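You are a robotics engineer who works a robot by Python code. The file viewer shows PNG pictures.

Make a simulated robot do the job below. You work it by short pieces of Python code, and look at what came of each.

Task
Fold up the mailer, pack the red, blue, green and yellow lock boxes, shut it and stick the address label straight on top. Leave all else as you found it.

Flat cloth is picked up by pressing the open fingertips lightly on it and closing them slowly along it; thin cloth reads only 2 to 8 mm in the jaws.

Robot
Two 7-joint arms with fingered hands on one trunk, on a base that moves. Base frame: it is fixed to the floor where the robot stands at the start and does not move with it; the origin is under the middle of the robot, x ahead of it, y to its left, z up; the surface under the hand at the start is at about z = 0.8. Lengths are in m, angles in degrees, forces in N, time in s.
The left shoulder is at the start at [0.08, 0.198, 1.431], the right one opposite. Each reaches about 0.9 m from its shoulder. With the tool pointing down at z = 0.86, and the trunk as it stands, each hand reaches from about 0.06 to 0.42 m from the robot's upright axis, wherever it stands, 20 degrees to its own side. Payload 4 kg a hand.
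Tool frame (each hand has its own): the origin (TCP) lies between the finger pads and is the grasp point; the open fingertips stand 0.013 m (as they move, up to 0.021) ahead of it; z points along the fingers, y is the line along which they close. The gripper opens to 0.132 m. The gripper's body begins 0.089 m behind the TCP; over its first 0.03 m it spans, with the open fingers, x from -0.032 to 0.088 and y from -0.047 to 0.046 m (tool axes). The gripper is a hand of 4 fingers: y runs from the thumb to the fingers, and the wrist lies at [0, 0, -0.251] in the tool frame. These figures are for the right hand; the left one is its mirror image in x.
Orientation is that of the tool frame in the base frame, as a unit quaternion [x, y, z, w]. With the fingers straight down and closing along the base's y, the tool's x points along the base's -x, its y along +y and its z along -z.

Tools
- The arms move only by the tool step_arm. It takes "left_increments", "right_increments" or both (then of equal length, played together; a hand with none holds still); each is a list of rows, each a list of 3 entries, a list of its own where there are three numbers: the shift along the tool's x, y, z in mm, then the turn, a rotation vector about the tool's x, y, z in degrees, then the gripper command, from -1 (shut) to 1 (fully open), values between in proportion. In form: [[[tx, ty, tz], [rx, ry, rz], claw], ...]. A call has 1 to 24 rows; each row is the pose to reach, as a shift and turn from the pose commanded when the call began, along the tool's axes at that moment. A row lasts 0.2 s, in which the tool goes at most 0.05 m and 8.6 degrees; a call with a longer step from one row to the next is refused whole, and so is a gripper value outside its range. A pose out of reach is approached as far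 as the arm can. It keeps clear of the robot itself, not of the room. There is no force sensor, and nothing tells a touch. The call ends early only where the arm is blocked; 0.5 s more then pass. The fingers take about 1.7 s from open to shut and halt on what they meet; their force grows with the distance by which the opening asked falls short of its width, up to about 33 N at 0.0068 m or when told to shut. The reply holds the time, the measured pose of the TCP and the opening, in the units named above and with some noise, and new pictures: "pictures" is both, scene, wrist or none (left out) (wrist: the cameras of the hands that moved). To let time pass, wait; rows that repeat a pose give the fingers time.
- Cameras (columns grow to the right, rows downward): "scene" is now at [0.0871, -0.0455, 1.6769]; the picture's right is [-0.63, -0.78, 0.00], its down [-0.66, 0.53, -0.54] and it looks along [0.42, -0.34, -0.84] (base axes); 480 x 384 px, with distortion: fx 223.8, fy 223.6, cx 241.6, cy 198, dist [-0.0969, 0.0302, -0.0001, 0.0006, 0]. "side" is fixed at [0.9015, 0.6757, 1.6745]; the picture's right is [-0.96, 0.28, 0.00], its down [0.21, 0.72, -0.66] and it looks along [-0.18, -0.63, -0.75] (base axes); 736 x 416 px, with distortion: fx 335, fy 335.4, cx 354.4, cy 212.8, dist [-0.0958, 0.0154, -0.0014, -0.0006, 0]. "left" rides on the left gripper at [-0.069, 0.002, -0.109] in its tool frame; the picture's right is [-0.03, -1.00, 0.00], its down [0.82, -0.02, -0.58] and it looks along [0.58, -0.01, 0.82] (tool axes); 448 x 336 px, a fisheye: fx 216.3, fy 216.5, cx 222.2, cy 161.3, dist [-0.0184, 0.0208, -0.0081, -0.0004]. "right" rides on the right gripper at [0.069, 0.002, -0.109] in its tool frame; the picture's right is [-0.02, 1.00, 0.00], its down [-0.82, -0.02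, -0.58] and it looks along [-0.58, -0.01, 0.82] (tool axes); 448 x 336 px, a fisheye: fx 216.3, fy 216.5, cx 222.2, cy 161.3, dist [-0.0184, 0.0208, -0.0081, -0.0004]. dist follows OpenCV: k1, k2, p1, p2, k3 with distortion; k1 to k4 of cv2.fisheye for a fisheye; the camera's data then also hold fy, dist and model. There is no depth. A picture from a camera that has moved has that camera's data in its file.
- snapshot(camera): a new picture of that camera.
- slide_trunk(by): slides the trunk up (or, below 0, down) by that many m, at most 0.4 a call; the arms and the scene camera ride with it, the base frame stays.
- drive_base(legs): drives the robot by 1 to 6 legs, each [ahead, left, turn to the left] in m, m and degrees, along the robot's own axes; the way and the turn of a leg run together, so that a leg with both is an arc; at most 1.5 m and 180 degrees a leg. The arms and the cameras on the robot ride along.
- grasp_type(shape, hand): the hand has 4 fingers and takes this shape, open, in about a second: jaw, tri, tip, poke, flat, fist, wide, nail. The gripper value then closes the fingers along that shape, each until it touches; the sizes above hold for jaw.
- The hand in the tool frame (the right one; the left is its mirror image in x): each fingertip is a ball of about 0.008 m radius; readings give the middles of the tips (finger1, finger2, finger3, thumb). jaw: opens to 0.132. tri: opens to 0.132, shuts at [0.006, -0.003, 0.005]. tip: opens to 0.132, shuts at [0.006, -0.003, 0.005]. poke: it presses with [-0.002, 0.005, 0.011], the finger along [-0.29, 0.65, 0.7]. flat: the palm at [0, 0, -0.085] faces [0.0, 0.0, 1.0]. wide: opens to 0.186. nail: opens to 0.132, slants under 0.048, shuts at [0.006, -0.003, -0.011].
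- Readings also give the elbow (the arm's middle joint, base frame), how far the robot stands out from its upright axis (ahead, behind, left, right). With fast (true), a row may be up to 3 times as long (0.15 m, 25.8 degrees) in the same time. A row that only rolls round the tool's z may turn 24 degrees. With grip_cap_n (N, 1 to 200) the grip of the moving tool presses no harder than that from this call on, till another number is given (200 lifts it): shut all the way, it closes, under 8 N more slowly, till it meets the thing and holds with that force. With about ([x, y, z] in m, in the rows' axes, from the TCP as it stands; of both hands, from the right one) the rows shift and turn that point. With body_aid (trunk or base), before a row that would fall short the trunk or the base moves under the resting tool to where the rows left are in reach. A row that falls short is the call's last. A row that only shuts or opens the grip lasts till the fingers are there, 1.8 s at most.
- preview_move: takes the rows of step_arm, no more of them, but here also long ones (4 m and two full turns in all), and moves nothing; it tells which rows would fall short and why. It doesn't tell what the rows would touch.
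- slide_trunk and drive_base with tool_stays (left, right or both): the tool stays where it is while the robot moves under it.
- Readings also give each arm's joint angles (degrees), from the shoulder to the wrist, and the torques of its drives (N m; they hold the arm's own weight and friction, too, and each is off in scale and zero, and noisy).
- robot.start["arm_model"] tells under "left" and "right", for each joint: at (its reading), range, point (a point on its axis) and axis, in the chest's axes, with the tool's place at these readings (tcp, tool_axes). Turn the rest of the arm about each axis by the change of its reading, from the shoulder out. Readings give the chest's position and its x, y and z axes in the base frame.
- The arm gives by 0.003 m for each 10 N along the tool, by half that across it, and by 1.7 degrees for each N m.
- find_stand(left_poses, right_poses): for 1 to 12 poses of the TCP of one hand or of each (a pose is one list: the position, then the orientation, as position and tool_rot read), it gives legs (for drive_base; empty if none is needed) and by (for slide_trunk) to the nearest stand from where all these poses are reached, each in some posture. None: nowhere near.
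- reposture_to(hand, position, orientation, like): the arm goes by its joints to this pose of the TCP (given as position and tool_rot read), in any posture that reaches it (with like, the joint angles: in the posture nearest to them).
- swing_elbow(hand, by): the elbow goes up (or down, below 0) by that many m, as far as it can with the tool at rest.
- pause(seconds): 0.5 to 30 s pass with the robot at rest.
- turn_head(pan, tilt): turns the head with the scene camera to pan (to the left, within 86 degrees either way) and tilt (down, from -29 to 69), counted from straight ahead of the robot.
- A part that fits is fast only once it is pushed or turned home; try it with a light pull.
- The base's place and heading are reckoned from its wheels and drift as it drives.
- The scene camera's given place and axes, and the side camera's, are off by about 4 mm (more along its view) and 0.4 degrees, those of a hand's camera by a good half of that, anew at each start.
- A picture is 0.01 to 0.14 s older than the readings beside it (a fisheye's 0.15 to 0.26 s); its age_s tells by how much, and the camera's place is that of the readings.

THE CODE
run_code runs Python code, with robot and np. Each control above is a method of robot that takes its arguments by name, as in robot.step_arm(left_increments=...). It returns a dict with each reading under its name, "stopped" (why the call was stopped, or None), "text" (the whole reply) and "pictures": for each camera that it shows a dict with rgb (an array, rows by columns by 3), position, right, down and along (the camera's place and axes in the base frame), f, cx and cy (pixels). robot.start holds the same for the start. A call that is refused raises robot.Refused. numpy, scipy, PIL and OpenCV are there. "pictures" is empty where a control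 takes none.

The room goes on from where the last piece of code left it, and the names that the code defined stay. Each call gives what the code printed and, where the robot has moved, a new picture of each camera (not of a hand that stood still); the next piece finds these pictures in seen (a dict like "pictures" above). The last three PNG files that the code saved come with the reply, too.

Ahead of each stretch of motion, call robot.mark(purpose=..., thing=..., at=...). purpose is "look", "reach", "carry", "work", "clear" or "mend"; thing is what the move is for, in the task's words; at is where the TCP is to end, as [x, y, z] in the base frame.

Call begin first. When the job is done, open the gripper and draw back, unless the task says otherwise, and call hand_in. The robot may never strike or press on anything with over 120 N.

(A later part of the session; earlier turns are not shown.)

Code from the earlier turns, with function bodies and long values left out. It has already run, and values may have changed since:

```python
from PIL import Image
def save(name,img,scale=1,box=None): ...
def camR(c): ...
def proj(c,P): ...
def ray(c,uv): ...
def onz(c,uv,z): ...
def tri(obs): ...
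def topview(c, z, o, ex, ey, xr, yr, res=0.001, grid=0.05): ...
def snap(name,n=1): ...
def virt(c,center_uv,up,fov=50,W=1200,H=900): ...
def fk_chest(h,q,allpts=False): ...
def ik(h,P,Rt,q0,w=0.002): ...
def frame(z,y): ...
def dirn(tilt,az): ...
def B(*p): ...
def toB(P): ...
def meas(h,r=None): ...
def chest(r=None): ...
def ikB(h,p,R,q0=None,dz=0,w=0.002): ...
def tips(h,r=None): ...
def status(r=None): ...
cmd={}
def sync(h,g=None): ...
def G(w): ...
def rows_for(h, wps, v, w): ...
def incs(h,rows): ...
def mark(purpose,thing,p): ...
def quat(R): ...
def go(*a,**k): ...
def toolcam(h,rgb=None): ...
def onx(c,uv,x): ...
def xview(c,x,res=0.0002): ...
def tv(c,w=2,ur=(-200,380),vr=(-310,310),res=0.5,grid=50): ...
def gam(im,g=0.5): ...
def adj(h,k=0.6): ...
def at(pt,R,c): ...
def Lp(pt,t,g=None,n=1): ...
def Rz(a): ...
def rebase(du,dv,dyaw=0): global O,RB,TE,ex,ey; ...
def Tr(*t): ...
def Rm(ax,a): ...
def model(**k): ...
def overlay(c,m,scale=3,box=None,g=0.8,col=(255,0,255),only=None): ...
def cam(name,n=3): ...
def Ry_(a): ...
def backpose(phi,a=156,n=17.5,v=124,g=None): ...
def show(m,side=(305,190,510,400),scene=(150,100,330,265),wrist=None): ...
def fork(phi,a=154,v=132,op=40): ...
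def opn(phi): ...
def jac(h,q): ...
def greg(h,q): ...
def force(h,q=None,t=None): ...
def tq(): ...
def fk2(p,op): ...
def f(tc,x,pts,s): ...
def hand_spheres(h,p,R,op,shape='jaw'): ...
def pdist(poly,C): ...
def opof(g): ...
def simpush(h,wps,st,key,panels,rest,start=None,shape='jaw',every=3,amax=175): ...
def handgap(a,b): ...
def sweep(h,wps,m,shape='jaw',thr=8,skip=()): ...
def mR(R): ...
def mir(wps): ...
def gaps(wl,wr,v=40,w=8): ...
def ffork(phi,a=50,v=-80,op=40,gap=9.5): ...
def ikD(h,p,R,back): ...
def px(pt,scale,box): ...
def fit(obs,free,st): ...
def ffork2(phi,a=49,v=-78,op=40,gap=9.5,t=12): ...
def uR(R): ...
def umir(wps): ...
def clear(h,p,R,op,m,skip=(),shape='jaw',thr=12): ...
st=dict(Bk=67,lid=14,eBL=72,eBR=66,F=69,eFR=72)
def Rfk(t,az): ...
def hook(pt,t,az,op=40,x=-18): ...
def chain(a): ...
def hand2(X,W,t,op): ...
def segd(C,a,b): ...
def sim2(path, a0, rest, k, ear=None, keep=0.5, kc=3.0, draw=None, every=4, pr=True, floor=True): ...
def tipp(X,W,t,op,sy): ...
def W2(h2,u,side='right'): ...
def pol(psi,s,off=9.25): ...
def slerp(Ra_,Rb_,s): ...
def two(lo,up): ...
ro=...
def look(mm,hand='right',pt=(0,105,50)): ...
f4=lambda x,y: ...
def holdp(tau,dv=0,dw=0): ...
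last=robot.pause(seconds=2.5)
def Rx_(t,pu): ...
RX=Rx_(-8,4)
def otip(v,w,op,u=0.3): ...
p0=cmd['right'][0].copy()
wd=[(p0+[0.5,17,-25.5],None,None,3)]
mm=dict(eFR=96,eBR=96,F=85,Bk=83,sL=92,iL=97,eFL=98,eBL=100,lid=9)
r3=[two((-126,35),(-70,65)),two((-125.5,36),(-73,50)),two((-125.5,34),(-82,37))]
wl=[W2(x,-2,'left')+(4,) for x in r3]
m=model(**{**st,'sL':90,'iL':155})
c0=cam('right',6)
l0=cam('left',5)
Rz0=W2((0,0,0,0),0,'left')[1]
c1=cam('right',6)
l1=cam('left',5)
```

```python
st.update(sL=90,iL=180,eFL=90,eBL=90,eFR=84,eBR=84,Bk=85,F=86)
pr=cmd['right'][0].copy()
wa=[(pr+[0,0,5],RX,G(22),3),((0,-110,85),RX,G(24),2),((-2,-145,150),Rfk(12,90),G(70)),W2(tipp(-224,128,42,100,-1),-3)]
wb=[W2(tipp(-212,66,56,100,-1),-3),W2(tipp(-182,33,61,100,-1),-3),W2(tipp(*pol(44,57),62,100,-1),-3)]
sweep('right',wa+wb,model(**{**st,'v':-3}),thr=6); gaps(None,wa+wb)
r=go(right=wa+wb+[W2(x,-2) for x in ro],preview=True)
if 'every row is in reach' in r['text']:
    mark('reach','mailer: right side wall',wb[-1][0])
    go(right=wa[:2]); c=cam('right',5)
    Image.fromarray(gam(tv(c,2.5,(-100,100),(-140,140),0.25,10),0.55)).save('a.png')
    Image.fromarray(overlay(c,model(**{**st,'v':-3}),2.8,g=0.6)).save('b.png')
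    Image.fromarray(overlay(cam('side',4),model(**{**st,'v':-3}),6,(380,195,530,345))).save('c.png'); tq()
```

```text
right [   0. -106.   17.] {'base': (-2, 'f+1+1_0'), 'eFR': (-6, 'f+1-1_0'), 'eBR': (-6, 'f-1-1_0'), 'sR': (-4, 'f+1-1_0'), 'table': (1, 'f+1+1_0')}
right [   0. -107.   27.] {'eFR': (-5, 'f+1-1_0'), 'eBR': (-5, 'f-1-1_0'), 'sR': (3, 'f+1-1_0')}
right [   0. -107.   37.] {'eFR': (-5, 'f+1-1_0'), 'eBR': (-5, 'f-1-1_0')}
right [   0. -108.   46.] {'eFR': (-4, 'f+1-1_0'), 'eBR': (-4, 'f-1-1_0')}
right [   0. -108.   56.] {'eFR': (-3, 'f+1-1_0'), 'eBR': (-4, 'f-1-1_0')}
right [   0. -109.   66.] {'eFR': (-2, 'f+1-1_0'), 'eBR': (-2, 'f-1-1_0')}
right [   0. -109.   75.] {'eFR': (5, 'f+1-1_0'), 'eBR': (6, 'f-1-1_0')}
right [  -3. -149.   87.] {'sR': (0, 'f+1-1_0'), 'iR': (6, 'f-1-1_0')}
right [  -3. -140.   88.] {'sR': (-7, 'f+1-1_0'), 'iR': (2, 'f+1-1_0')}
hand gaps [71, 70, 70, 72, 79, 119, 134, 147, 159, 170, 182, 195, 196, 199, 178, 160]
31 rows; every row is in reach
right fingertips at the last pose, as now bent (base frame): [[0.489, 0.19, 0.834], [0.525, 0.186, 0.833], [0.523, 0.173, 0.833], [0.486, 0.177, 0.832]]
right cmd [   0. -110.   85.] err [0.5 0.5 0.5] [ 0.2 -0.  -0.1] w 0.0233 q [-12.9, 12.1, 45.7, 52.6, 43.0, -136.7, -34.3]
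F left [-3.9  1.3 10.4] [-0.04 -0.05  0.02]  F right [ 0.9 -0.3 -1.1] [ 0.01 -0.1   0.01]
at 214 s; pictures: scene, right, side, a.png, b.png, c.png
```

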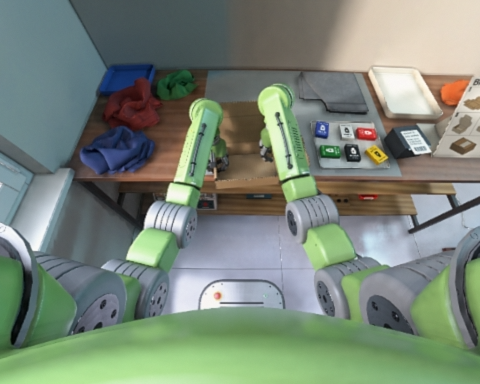

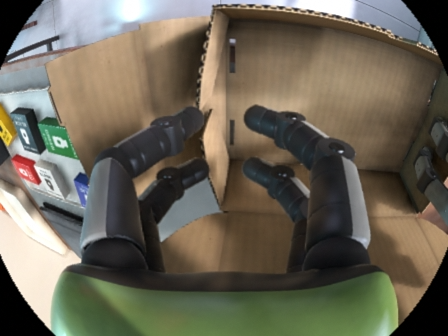

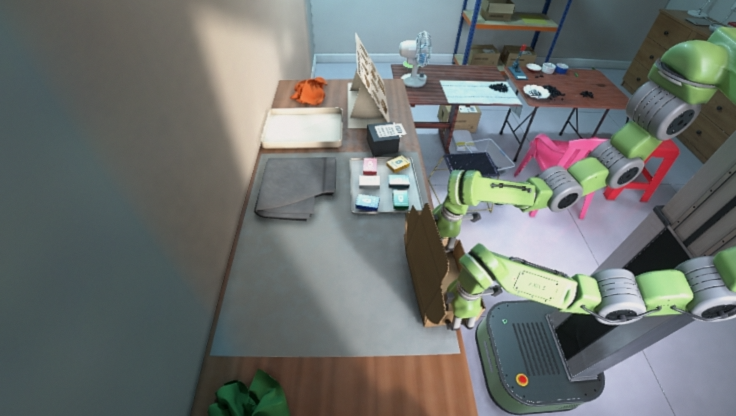

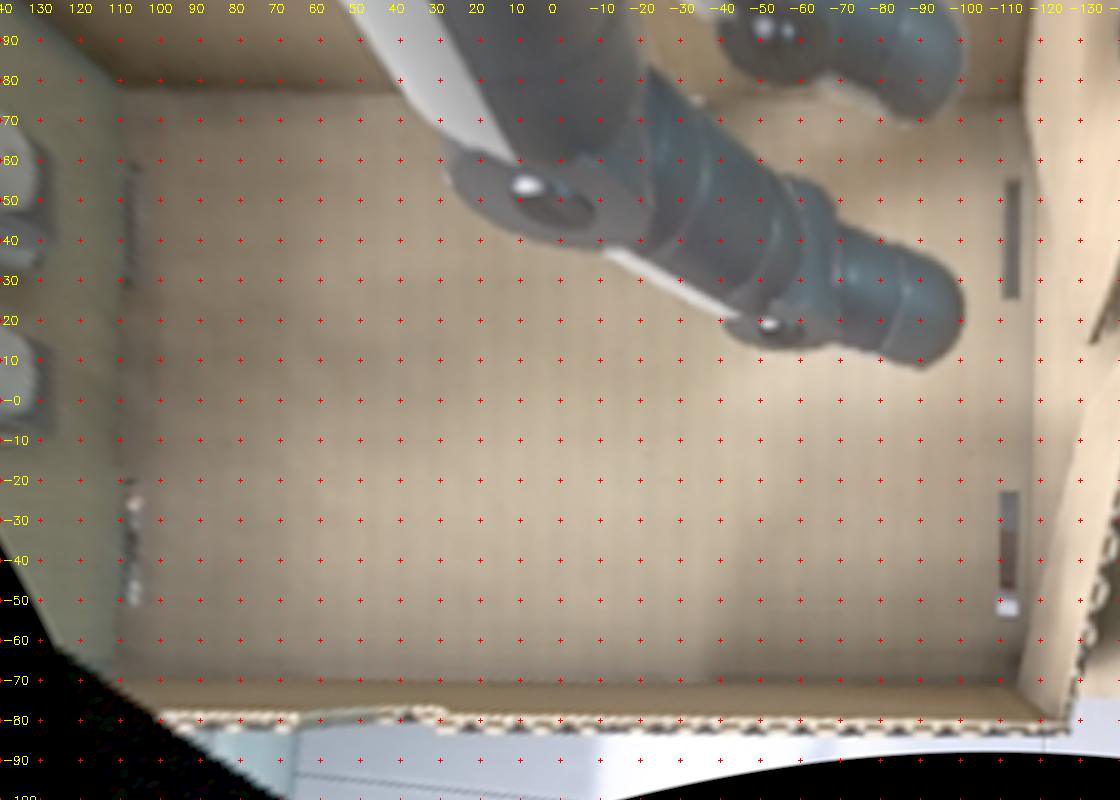

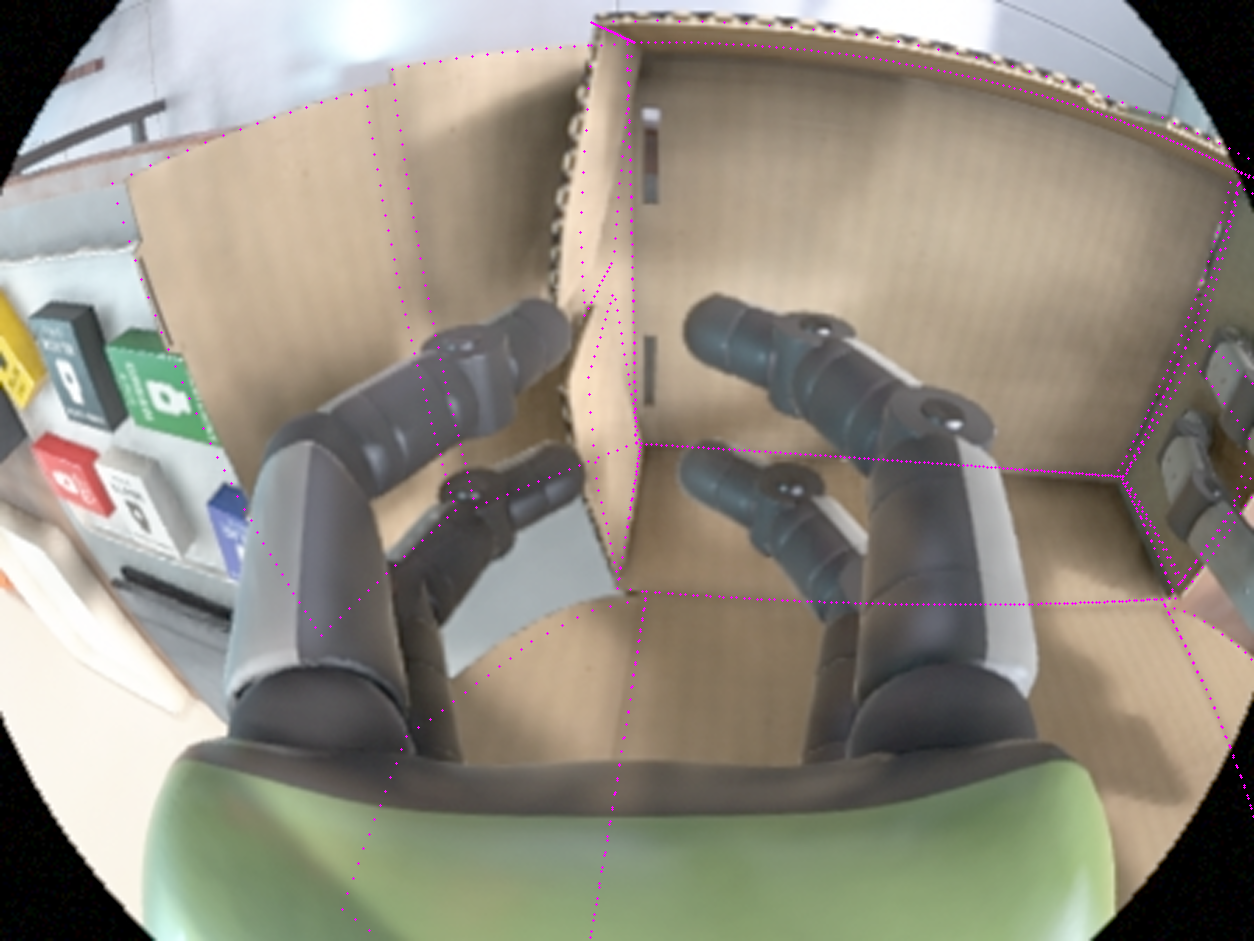

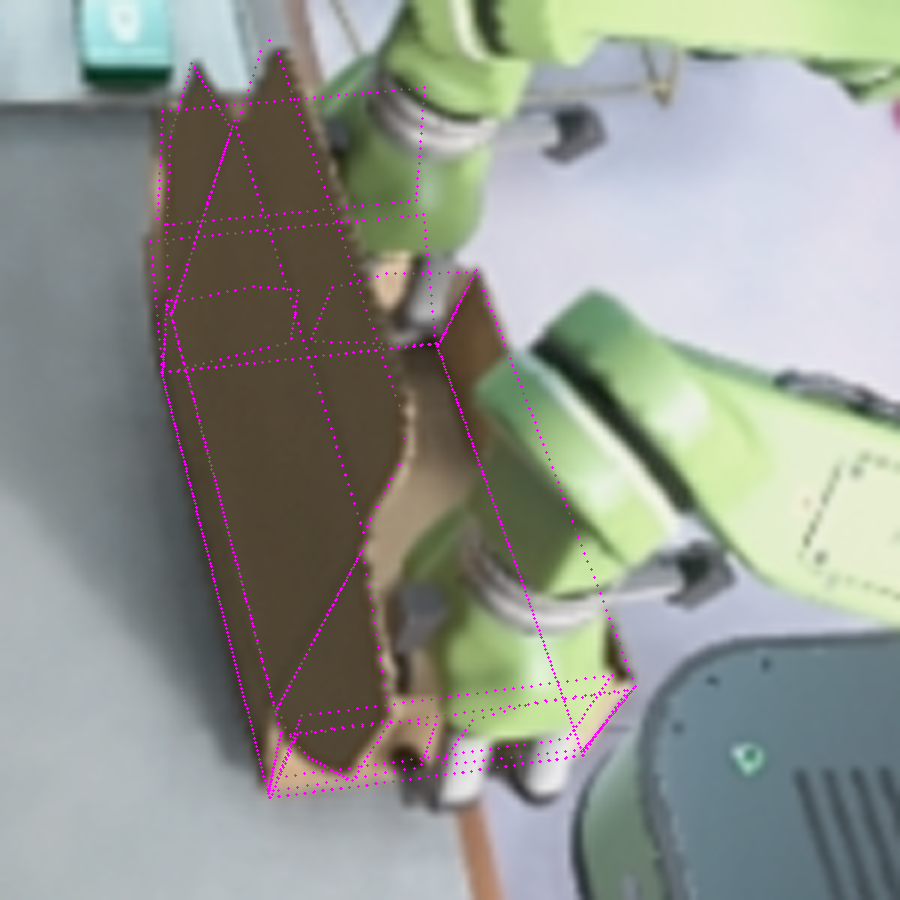

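```python
rebase(1.5,-4,0)
wa2=[((-3,-141,150),Rfk(12,90),G(70)),W2(tipp(-223,128,42,100,-1),-3)]
wb=[W2(tipp(-211,66,56,100,-1),-3),W2(tipp(-181,34,61,100,-1),-3),W2(tipp(*pol(44,57),63,100,-1),-3)]
wc=[W2(tipp(*pol(70,55),68,102,-1),-3)+(4,),W2(tipp(*pol(90,52),73,102,-1),-3)+(4,)]
mark('reach','mailer: right side wall',wb[-1][0])
go(right=wa2+wb[:2]+[wb[2]+(2,)],v=32); 
mark('work','mailer: right side wall',wc[-1][0])
go(right=wc); tq(); print(tips('right').round(1))
m=model(**{**st,'sR':89,'iR':29,'eFR':90,'eBR':90})
Image.fromarray(overlay(cam('right',4),m,2.6,g=0.7)).save('a.png')
Image.fromarray(overlay(cam('left',4),m,4,(0,0,200,280),g=0.7)).save('b.png')
Image.fromarray(overlay(cam('scene',5),m,9,(190,85,310,200))).save('c.png')
```

```text
right cmd [  -3.  -141.1   88.4] err [ 0.7 -3.6  1.2] [-0.6 -0.5 -0.3] w 0.1042 q [19.1, 35.8, 25.0, 18.8, 106.9, -134.1, -62.0]
right cmd [  -3.  -112.3  111.4] err [ 0.2 -0.6  0.5] [-0.1 -0.1  0. ] w 0.1013 q [17.7, 38.0, 23.2, 13.6, 117.3, -136.0, -61.5]
F left [-0.3  4.6  9.1] [-0.09 -0.01 -0.02]  F right [-1.5 -0.2 -2. ] [ 0.61 -0.01 -0.3 ]
[[ -20.8  -89.2  166.3]
 [  14.   -90.3  167.2]
 [  15.6 -125.    54.6]
 [ -21.3 -125.7   54.3]]
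at 219 s; pictures: scene, right, side, a.png, b.png, c.png
```

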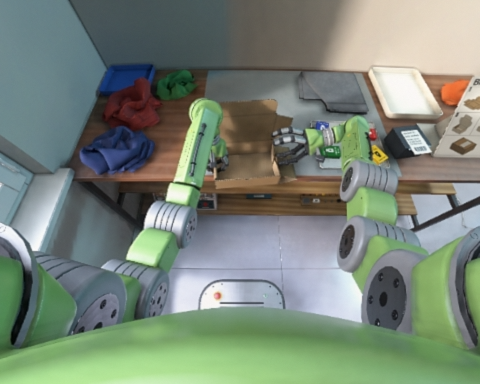

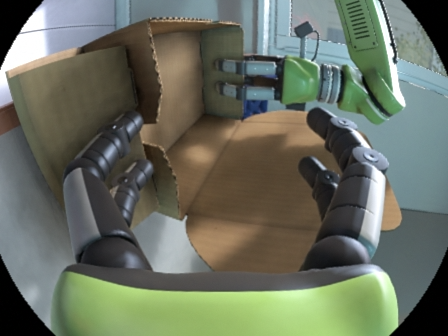

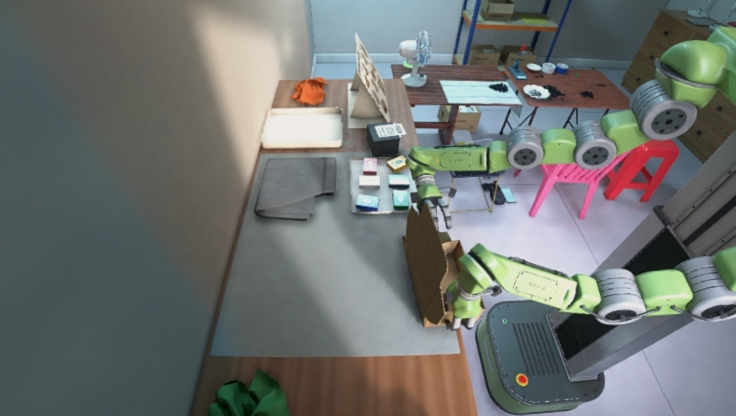

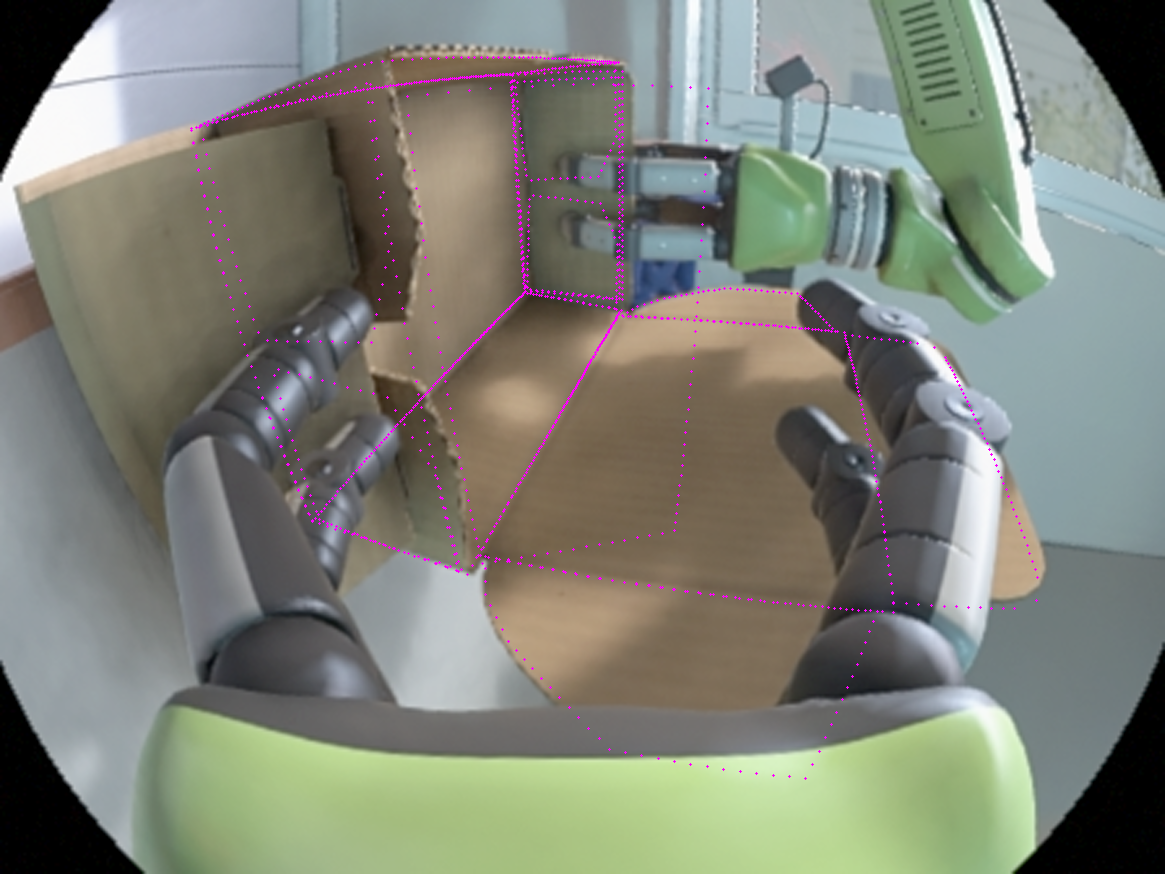

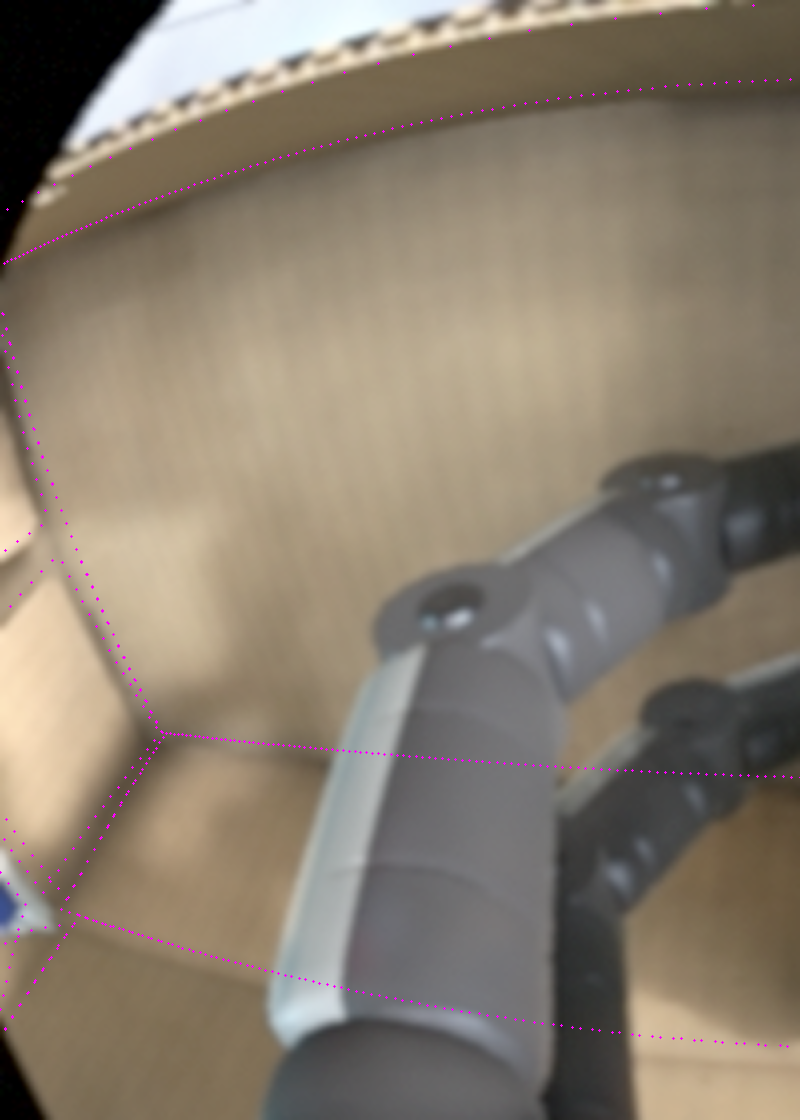

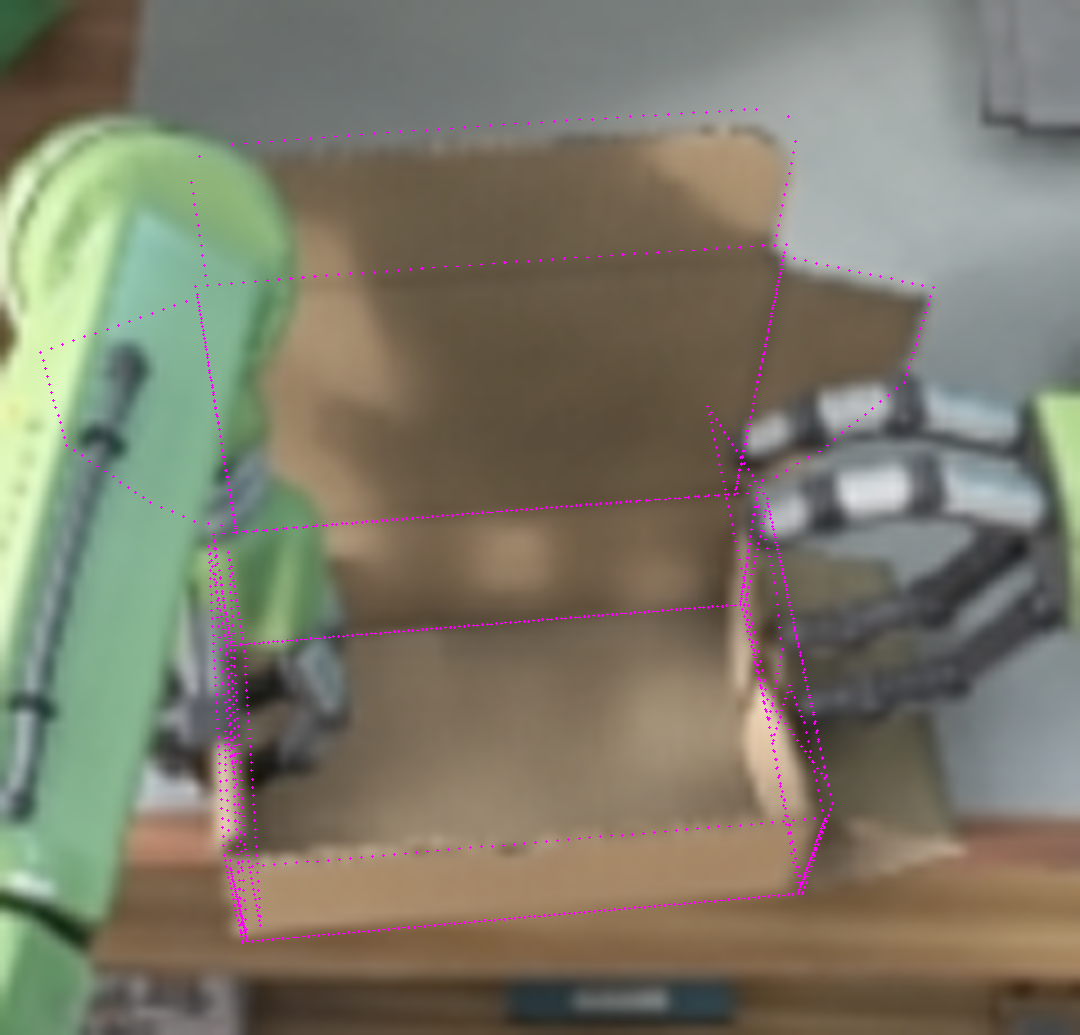

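```python
cR=cam('right',5); f26=lambda x,y:np.array([(x+.5)/2.6-.5,(y+.5)/2.6-.5])
obs=[(cR,'sR',1,None)]
m0=model(**{**st,'sR':20,'iR':140})
for n in ('sR','iR'): print(n,m0[n].round(0),[(proj(cR,B(p))[0]*2.6).round(0) for p in m0[n]])
s_=fit([(cR,'sR',1,f26(18,190)),(cR,'iR',1,f26(328,120))],['sR','iR'],{**st,'sR':20,'iR':140})
back=[tipp(-165,62,64,100,-1),tipp(-203,58,56,100,-1),tipp(-200,26,54,100,-1),tipp(-168,18,56,100,-1),tipp(*pol(40,54),60,100,-1),tipp(*pol(65,52),62,100,-1),tipp(*pol(90,50),58,90,-1)]
q=None
for x in back:
    wp=W2(x,-3); r=ikB('right',wp[0],wp[1],q); q=r[0]; print(np.round(x),q.round(0),round(r[1],4))
```

```text
sR [[ -74. -116.    2.]
 [ -74. -180.   25.]
 [  74. -180.   25.]
 [  74. -115.    2.]] [array([190., 129.]), array([ 14., 195.]), array([257., 668.]), array([311., 519.])]
iR [[ -70. -180.   33.]
 [ -69. -118.   56.]
 [  69. -118.   56.]
 [  70. -180.   33.]] [array([ 30., 209.]), array([319., 115.]), array([419., 550.]), array([269., 671.])]
{'sR': 21.3, 'iR': 138.3} res [ 0.5  1.2 -0.4 -2.2]
[-144.  116.   64.  100.] [  19.   36.   29.   16.  111. -138.  -58.] 0.0
[-175.  109.   56.  100.] [  21.   36.   30.   19.  105. -139.  -57.] 0.0
[-170.   76.   54.  100.] [  20.   37.   24.   21.   99. -133.  -63.] 0.0
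[-140.   69.   56.  100.] [  17.   34.   25.   23.   99. -131.  -63.] 0.0
[-138.   82.   60.  100.] [  18.   36.   24.   20.  104. -133.  -62.] 0.0
[-123.   98.   62.  100.] [  17.   32.   29.   20.  108. -134.  -59.] 0.0
[-101.   99.   58.   90.] [  14.   26.   36.   25.  104. -133.  -55.] 0.0
at 219 s; pictures: none, as the robot has not moved
```

```python
wk=[W2(x,-3) for x in back]
mark('mend','mailer: right side wall',wk[1][0])
go(right=[wk[0]+(3,),wk[1]+(3,)]); tq(); print(tips('right').round(1))
m=model(**{**st,'sR':33,'iR':68,'eFR':85,'eBR':85})
Image.fromarray(overlay(cam('right',4),m,2.6,g=0.7)).save('a.png')
Image.fromarray(overlay(cam('scene',5),m,9,(190,85,310,200))).save('c.png')
```

```text
right cmd [  -3.  -174.7  108.9] err [-0.4  0.5 -0.1] [ 0.1  0.2 -0.1] w 0.0999 q [20.6, 34.4, 32.4, 18.2, 104.9, -139.1, -56.4]
F left [0.1 3.8 9. ] [-0.01 -0.04 -0.03]  F right [ 0.4  0.3 -2.7] [ 0.23 -0.06 -0.05]
[[ -21.2 -137.3  153.7]
 [  14.6 -137.9  154. ]
 [  14.2 -203.1   57.4]
 [ -22.  -202.1   58.5]]
at 221 s; pictures: scene, right, side, a.png, c.png
```

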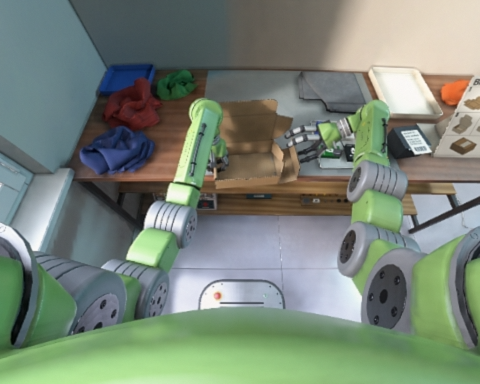

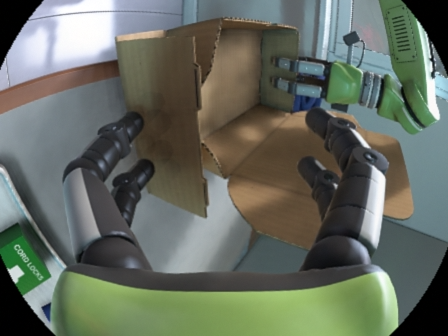

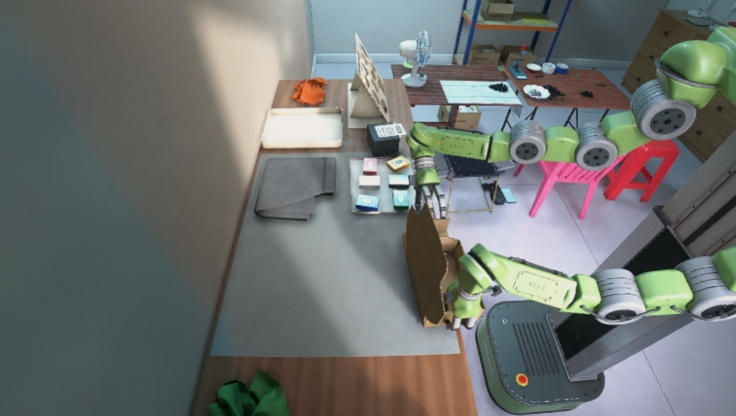

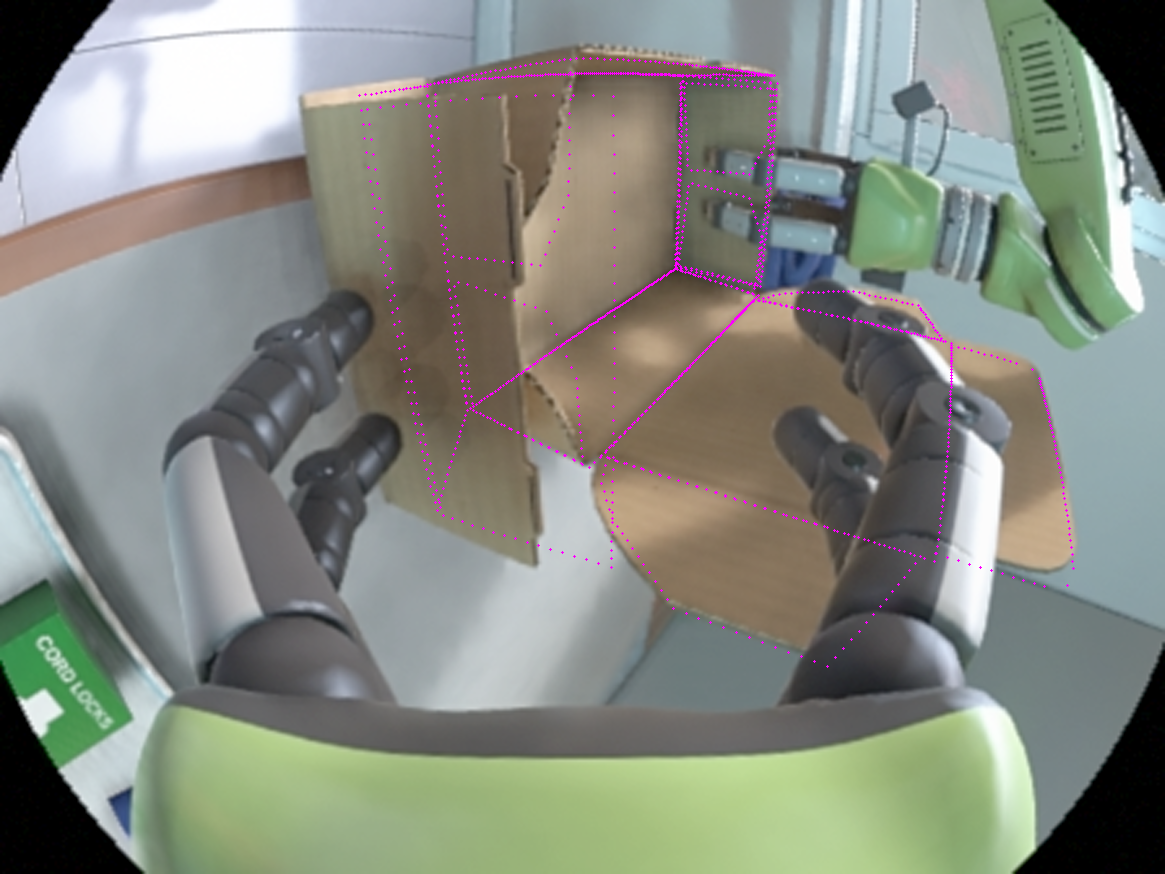

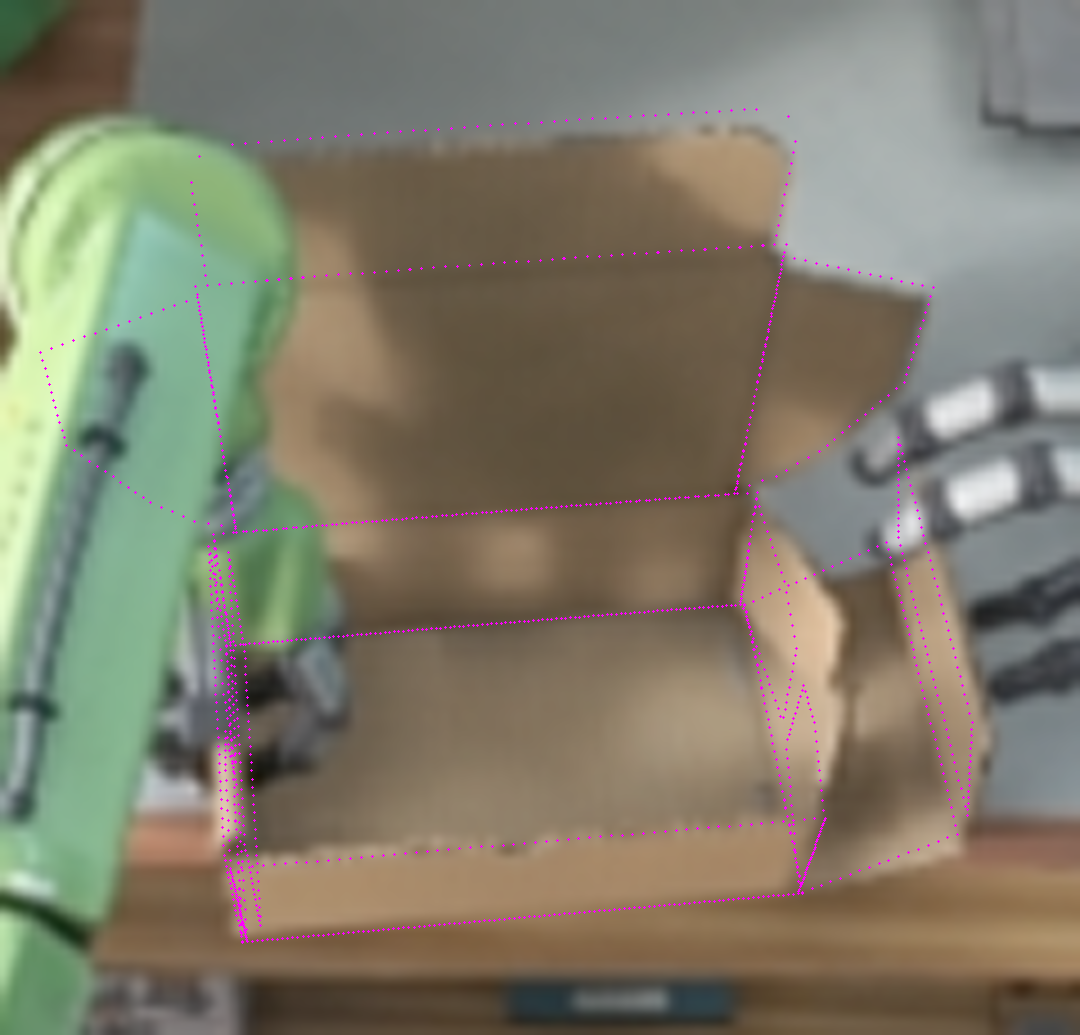

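```python
s_=fit([(cam('right',4),'sR',1,f26(302,97)),(cam('right',4),'iR',1,f26(503,95))],['sR','iR'],{**st,'sR':20,'iR':68})
st.update(sR=s_['sR'],iR=s_['iR'],eFR=71,eBR=69)
fx=[tipp(-203,58,56,100,-1),two((-204,30),(-143,92)),two((-200,14),(-149,64)),two((-196,13),(-149,47)),two((-177,13),(-129,47)),two((-170,22),(-122,48)),two((-160,35),(-118,52)),two((-158,37),(-108,90)),two((-152,42),(-92,135))]
print(np.round(fx,0))
a,rest=sim2(fx,(20,34,34),(20,34,34),(130,300,300),every=10,draw='a.png')
m=model(**st)
wx=[W2(x,-1) for x in fx[1:]]
sweep('right',wx[:4],m,thr=4,skip=('sR','iR'))
go(right=wx,preview=True)
```

```text
{'sR': 17.2, 'iR': 79.8} res [0.6 3.7 0.2 1.9]
[[-175.  109.   56.  100.]
 [-177.   65.   45.   71.]
 [-178.   43.   44.   55.]
 [-175.   34.   36.   42.]
 [-156.   34.   35.   43.]
 [-148.   39.   28.   39.]
 [-141.   48.   22.   29.]
 [-137.   67.   47.   57.]
 [-126.   91.   57.   95.]]
[-175.  109.   56.  100.] psi 20 phi 68 (34,34) net [0. 0.] {} low 50
[-176.   94.   52.   90.] psi 20 phi 68 (34,34) net [0. 0.] {} low 41
[-176.   78.   49.   80.] psi 20 phi 68 (34,34) net [0. 0.] {} low 31
[-177.   63.   45.   70.] psi 20 phi 68 (34,34) net [0. 0.] {} low 21
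[-178.   47.   45.   59.] psi 20 phi 68 (34,34) net [0. 0.] {} low 9
[-176.   35.   37.   44.] psi 20 phi 68 (34,34) net [0. 0.] {} low 5
[-162.   34.   35.   43.] psi 20 phi 68 (34,34) net [0. 0.] {} low 5
[-148.   39.   28.   39.] psi 30 phi 68 (34,34) net [0.2 0.3] {'out0T': 0.4} low 14
[-140.   50.   25.   33.] psi 46 phi 61 (30,31) net [1. 1.] {'in2': 0.5, 'out0T': 2.0} low 28
[-139.   58.   35.   44.] psi 47 phi 68 (34,34) net [0.7 0.6] {'out0T': 1.0} low 29
[-137.   66.   46.   56.] psi 49 phi 67 (33,34) net [0.8 0.7] {'in1': 0.1, 'out0T': 1.2} low 29
[-131.   79.   52.   76.] psi 53 phi 68 (34,34) net [0.9 0.7] {'out0T': 1.1} low 32
[-126.   91.   57.   95.] psi 57 phi 68 (34,34) net [1.  0.7] {'out0T': 1.2} low 34
right [  -1. -177.   38.] {'eBR': (2, 'f-1+1_0')}
right [  -1. -175.   34.] {'eBR': (1, 'f-1+1_0')}
right [  -1. -166.   34.] {'eFR': (-5, 'f+1+1_0'), 'eBR': (-8, 'f-1+1_0')}
right [  -1. -156.   34.] {'eFR': (-5, 'f+1+1_0'), 'eBR': (-2, 'f-1+1_0')}
14 rows; every row is in reach
right fingertips at the last pose, as now bent (base frame): [[0.494, 0.201, 0.938], [0.529, 0.195, 0.938], [0.519, 0.133, 0.84], [0.483, 0.139, 0.84]]
at 221 s; pictures: scene, side, a.png
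```

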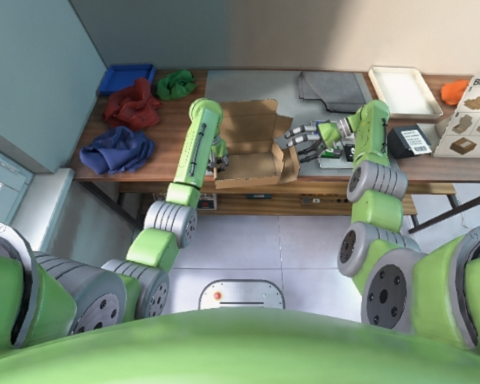

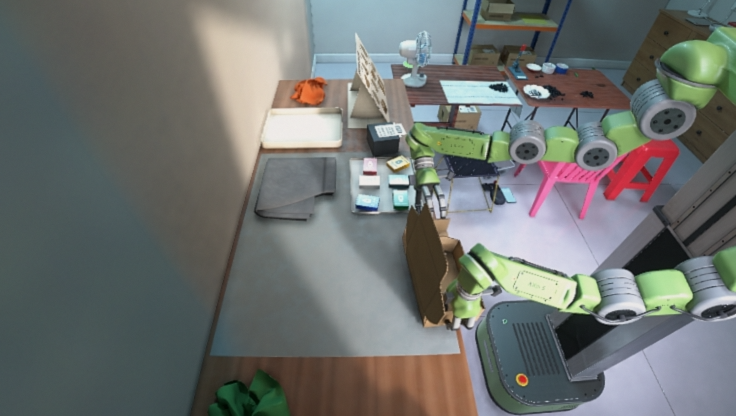

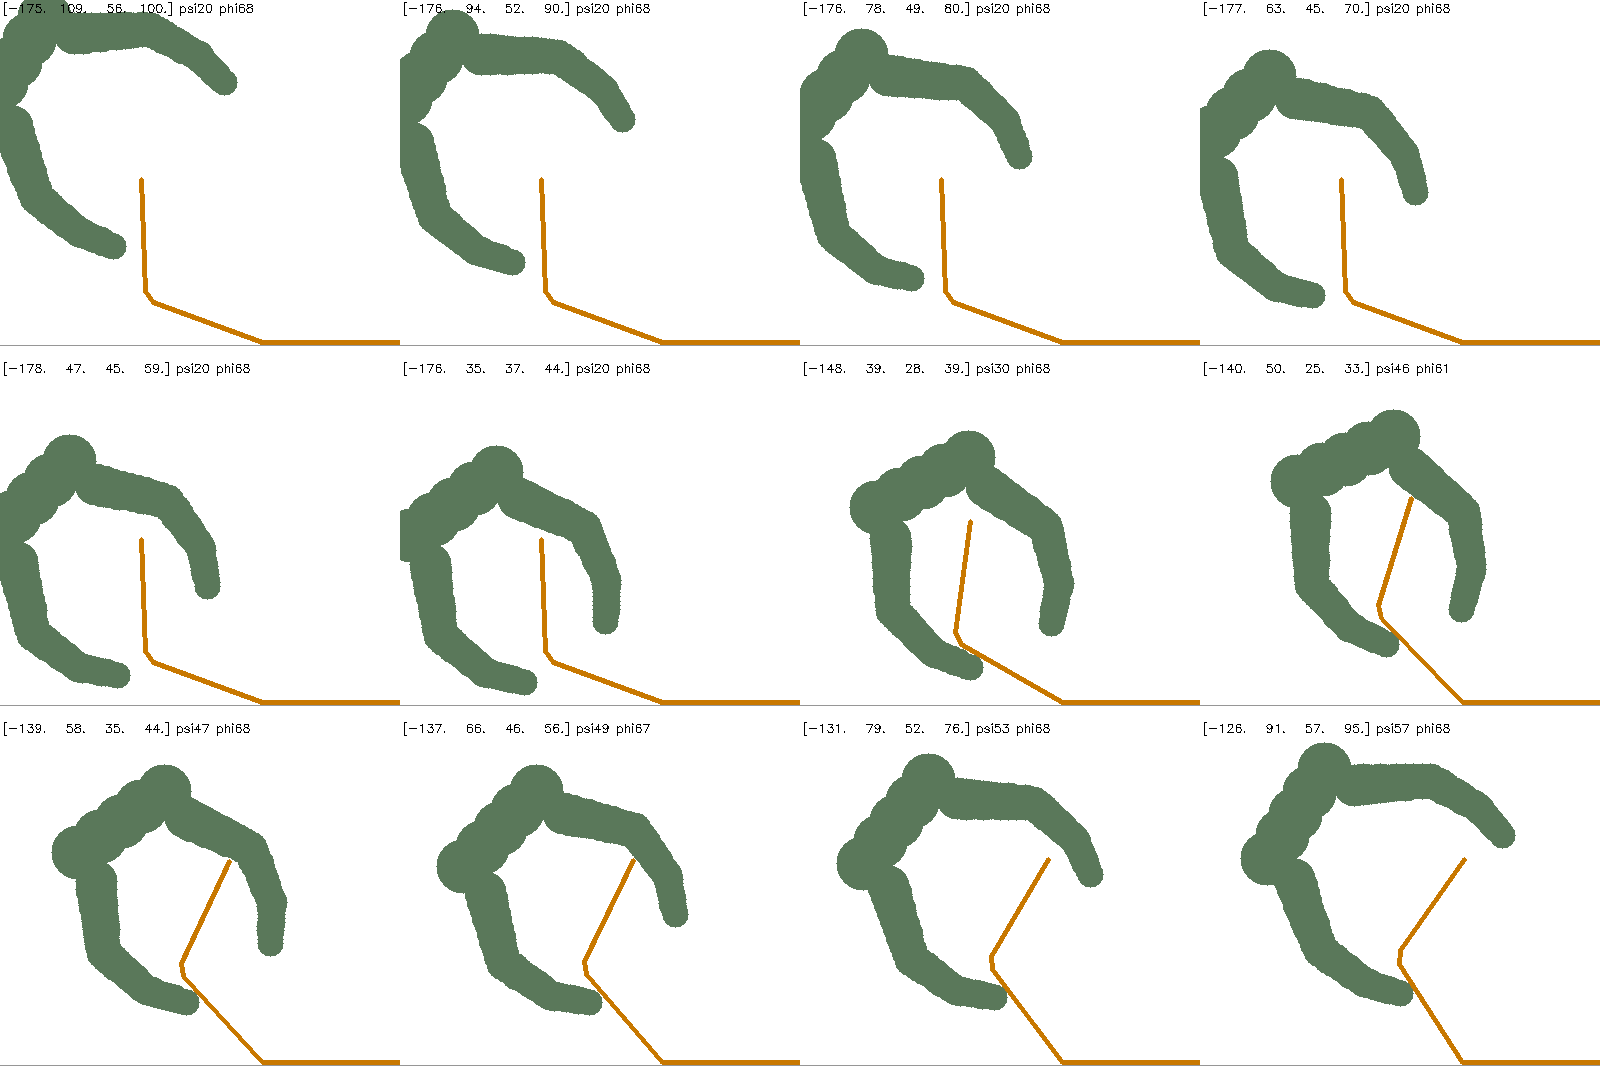

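```python
fx=[tipp(-203,58,56,100,-1),two((-205,30),(-143,92)),two((-202,13),(-150,64)),two((-198,11.5),(-150,46)),two((-179,11.5),(-129,46)),two((-170,22),(-120,48)),two((-164,30),(-112,60)),two((-162,32),(-98,88)),two((-158,36),(-88,128))]
print(np.round(fx,0))
a,rest=sim2(fx,(17,40,40),(17,40,40),(130,300,300),every=7,draw='a.png')
ro2=[fx[-1],tipp(*pol(70,52),56,102,-1),tipp(*pol(89,48),52,90,-1),two((-125,44),(-70,96)),two((-125,38),(-68,72)),two((-125,36),(-72,50)),two((-125,33),(-82,37))]
print(np.round(ro2,0))
a,rest=sim2(ro2,a,(22,40,40),(130,300,300),ear=(90,5000),every=10,draw='b.png')
```

```text
[[-175.  109.   56.  100.]
 [-178.   65.   45.   72.]
 [-180.   42.   44.   57.]
 [-177.   33.   36.   43.]
 [-157.   33.   35.   45.]
 [-147.   39.   27.   40.]
 [-140.   49.   30.   44.]
 [-133.   64.   41.   69.]
 [-127.   85.   53.  100.]]
[-175.  109.   56.  100.] psi 17 phi 80 (40,40) net [0. 0.] {} low 50
[-175.   98.   53.   93.] psi 17 phi 80 (40,40) net [0. 0.] {} low 43
[-176.   87.   51.   86.] psi 17 phi 80 (40,40) net [0. 0.] {} low 37
[-177.   77.   48.   79.] psi 17 phi 80 (40,40) net [0. 0.] {} low 30
[-177.   66.   45.   73.] psi 17 phi 80 (40,40) net [0. 0.] {} low 23
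[-178.   56.   45.   66.] psi 17 phi 80 (40,40) net [0. 0.] {} low 15
[-179.   45.   45.   59.] psi 17 phi 80 (40,40) net [0. 0.] {} low 7
[-178.   36.   39.   48.] psi 17 phi 80 (40,40) net [0. 0.] {} low 4
[-171.   33.   35.   44.] psi 17 phi 80 (40,40) net [0. 0.] {} low 3
[-160.   33.   35.   44.] psi 17 phi 80 (40,40) net [0. 0.] {} low 3
[-150.   38.   30.   42.] psi 26 phi 80 (40,40) net [0.1 0.3] {'out0T': 0.3, 'out0': 0.1} low 11
[-143.   46.   29.   43.] psi 36 phi 80 (40,40) net [0.4 0.6] {'out0T': 0.7} low 19
[-138.   54.   34.   52.] psi 41 phi 80 (40,40) net [0.5 0.6] {'out0T': 0.8} low 23
[-134.   63.   40.   67.] psi 42 phi 80 (40,40) net [0.6 0.6] {'out0T': 0.9} low 24
[-131.   72.   46.   81.] psi 45 phi 80 (40,40) net [0.6 0.7] {'out0T': 0.9} low 26
[-128.   82.   51.   96.] psi 47 phi 80 (40,40) net [0.7 0.7] {'out0T': 1.0} low 28
[-127.   85.   53.  100.] psi 48 phi 80 (40,40) net [0.8 0.7] {'out0T': 1.0} low 28
[[-127.   85.   53.  100.]
 [-113.   99.   56.  102.]
 [ -97.   94.   52.   90.]
 [-101.   74.   43.   60.]
 [ -99.   59.   31.   50.]
 [-100.   48.   15.   39.]
 [-104.   40.    5.   27.]]
[-127.   85.   53.  100.] psi 48 phi 80 (40,40) net [0.8 0.7] {'out0T': 1.1} low 28
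[-116.   96.   55.  101.] psi 65 phi 80 (40,40) net [1.3 0.6] {'out0T': 1.4} low 37
[-103.   96.   53.   94.] psi 81 phi 80 (40,40) net [1.9 0.3] {'out0T': 1.9} low 41
[-99.  86.  49.  78.] psi 88 phi 80 (40,40) net [2.1 0.1] {'out0T': 2.1} low 39
[-101.   72.   42.   59.] psi 88 phi 80 (40,40) net [2.3 0. ] {'in0T': 0.0, 'out0T': 2.3} low 36
[-99.  60.  32.  51.] psi 89 phi 104 (53,52) net [ 1.2 -1.4] {'in0T': 1.4, 'out0T': 1.6} low 31
[-99.  53.  22.  44.] psi 88 phi 123 (62,60) net [ 0.8 -2.1] {'in0T': 2.5, 'out0T': 2.1} low 29
[-101.   45.   12.   35.] psi 87 phi 140 (71,69) net [ 0.9 -2.2] {'in0T': 3.4, 'out0T': 3.4} low 27
[-104.   40.    5.   27.] psi 87 phi 153 (77,76) net [ 1.2 -1.8] {'in0T': 4.1, 'out0T': 4.7, 'out0': 0.1} low 25
at 221 s; pictures: a.png, b.png
```

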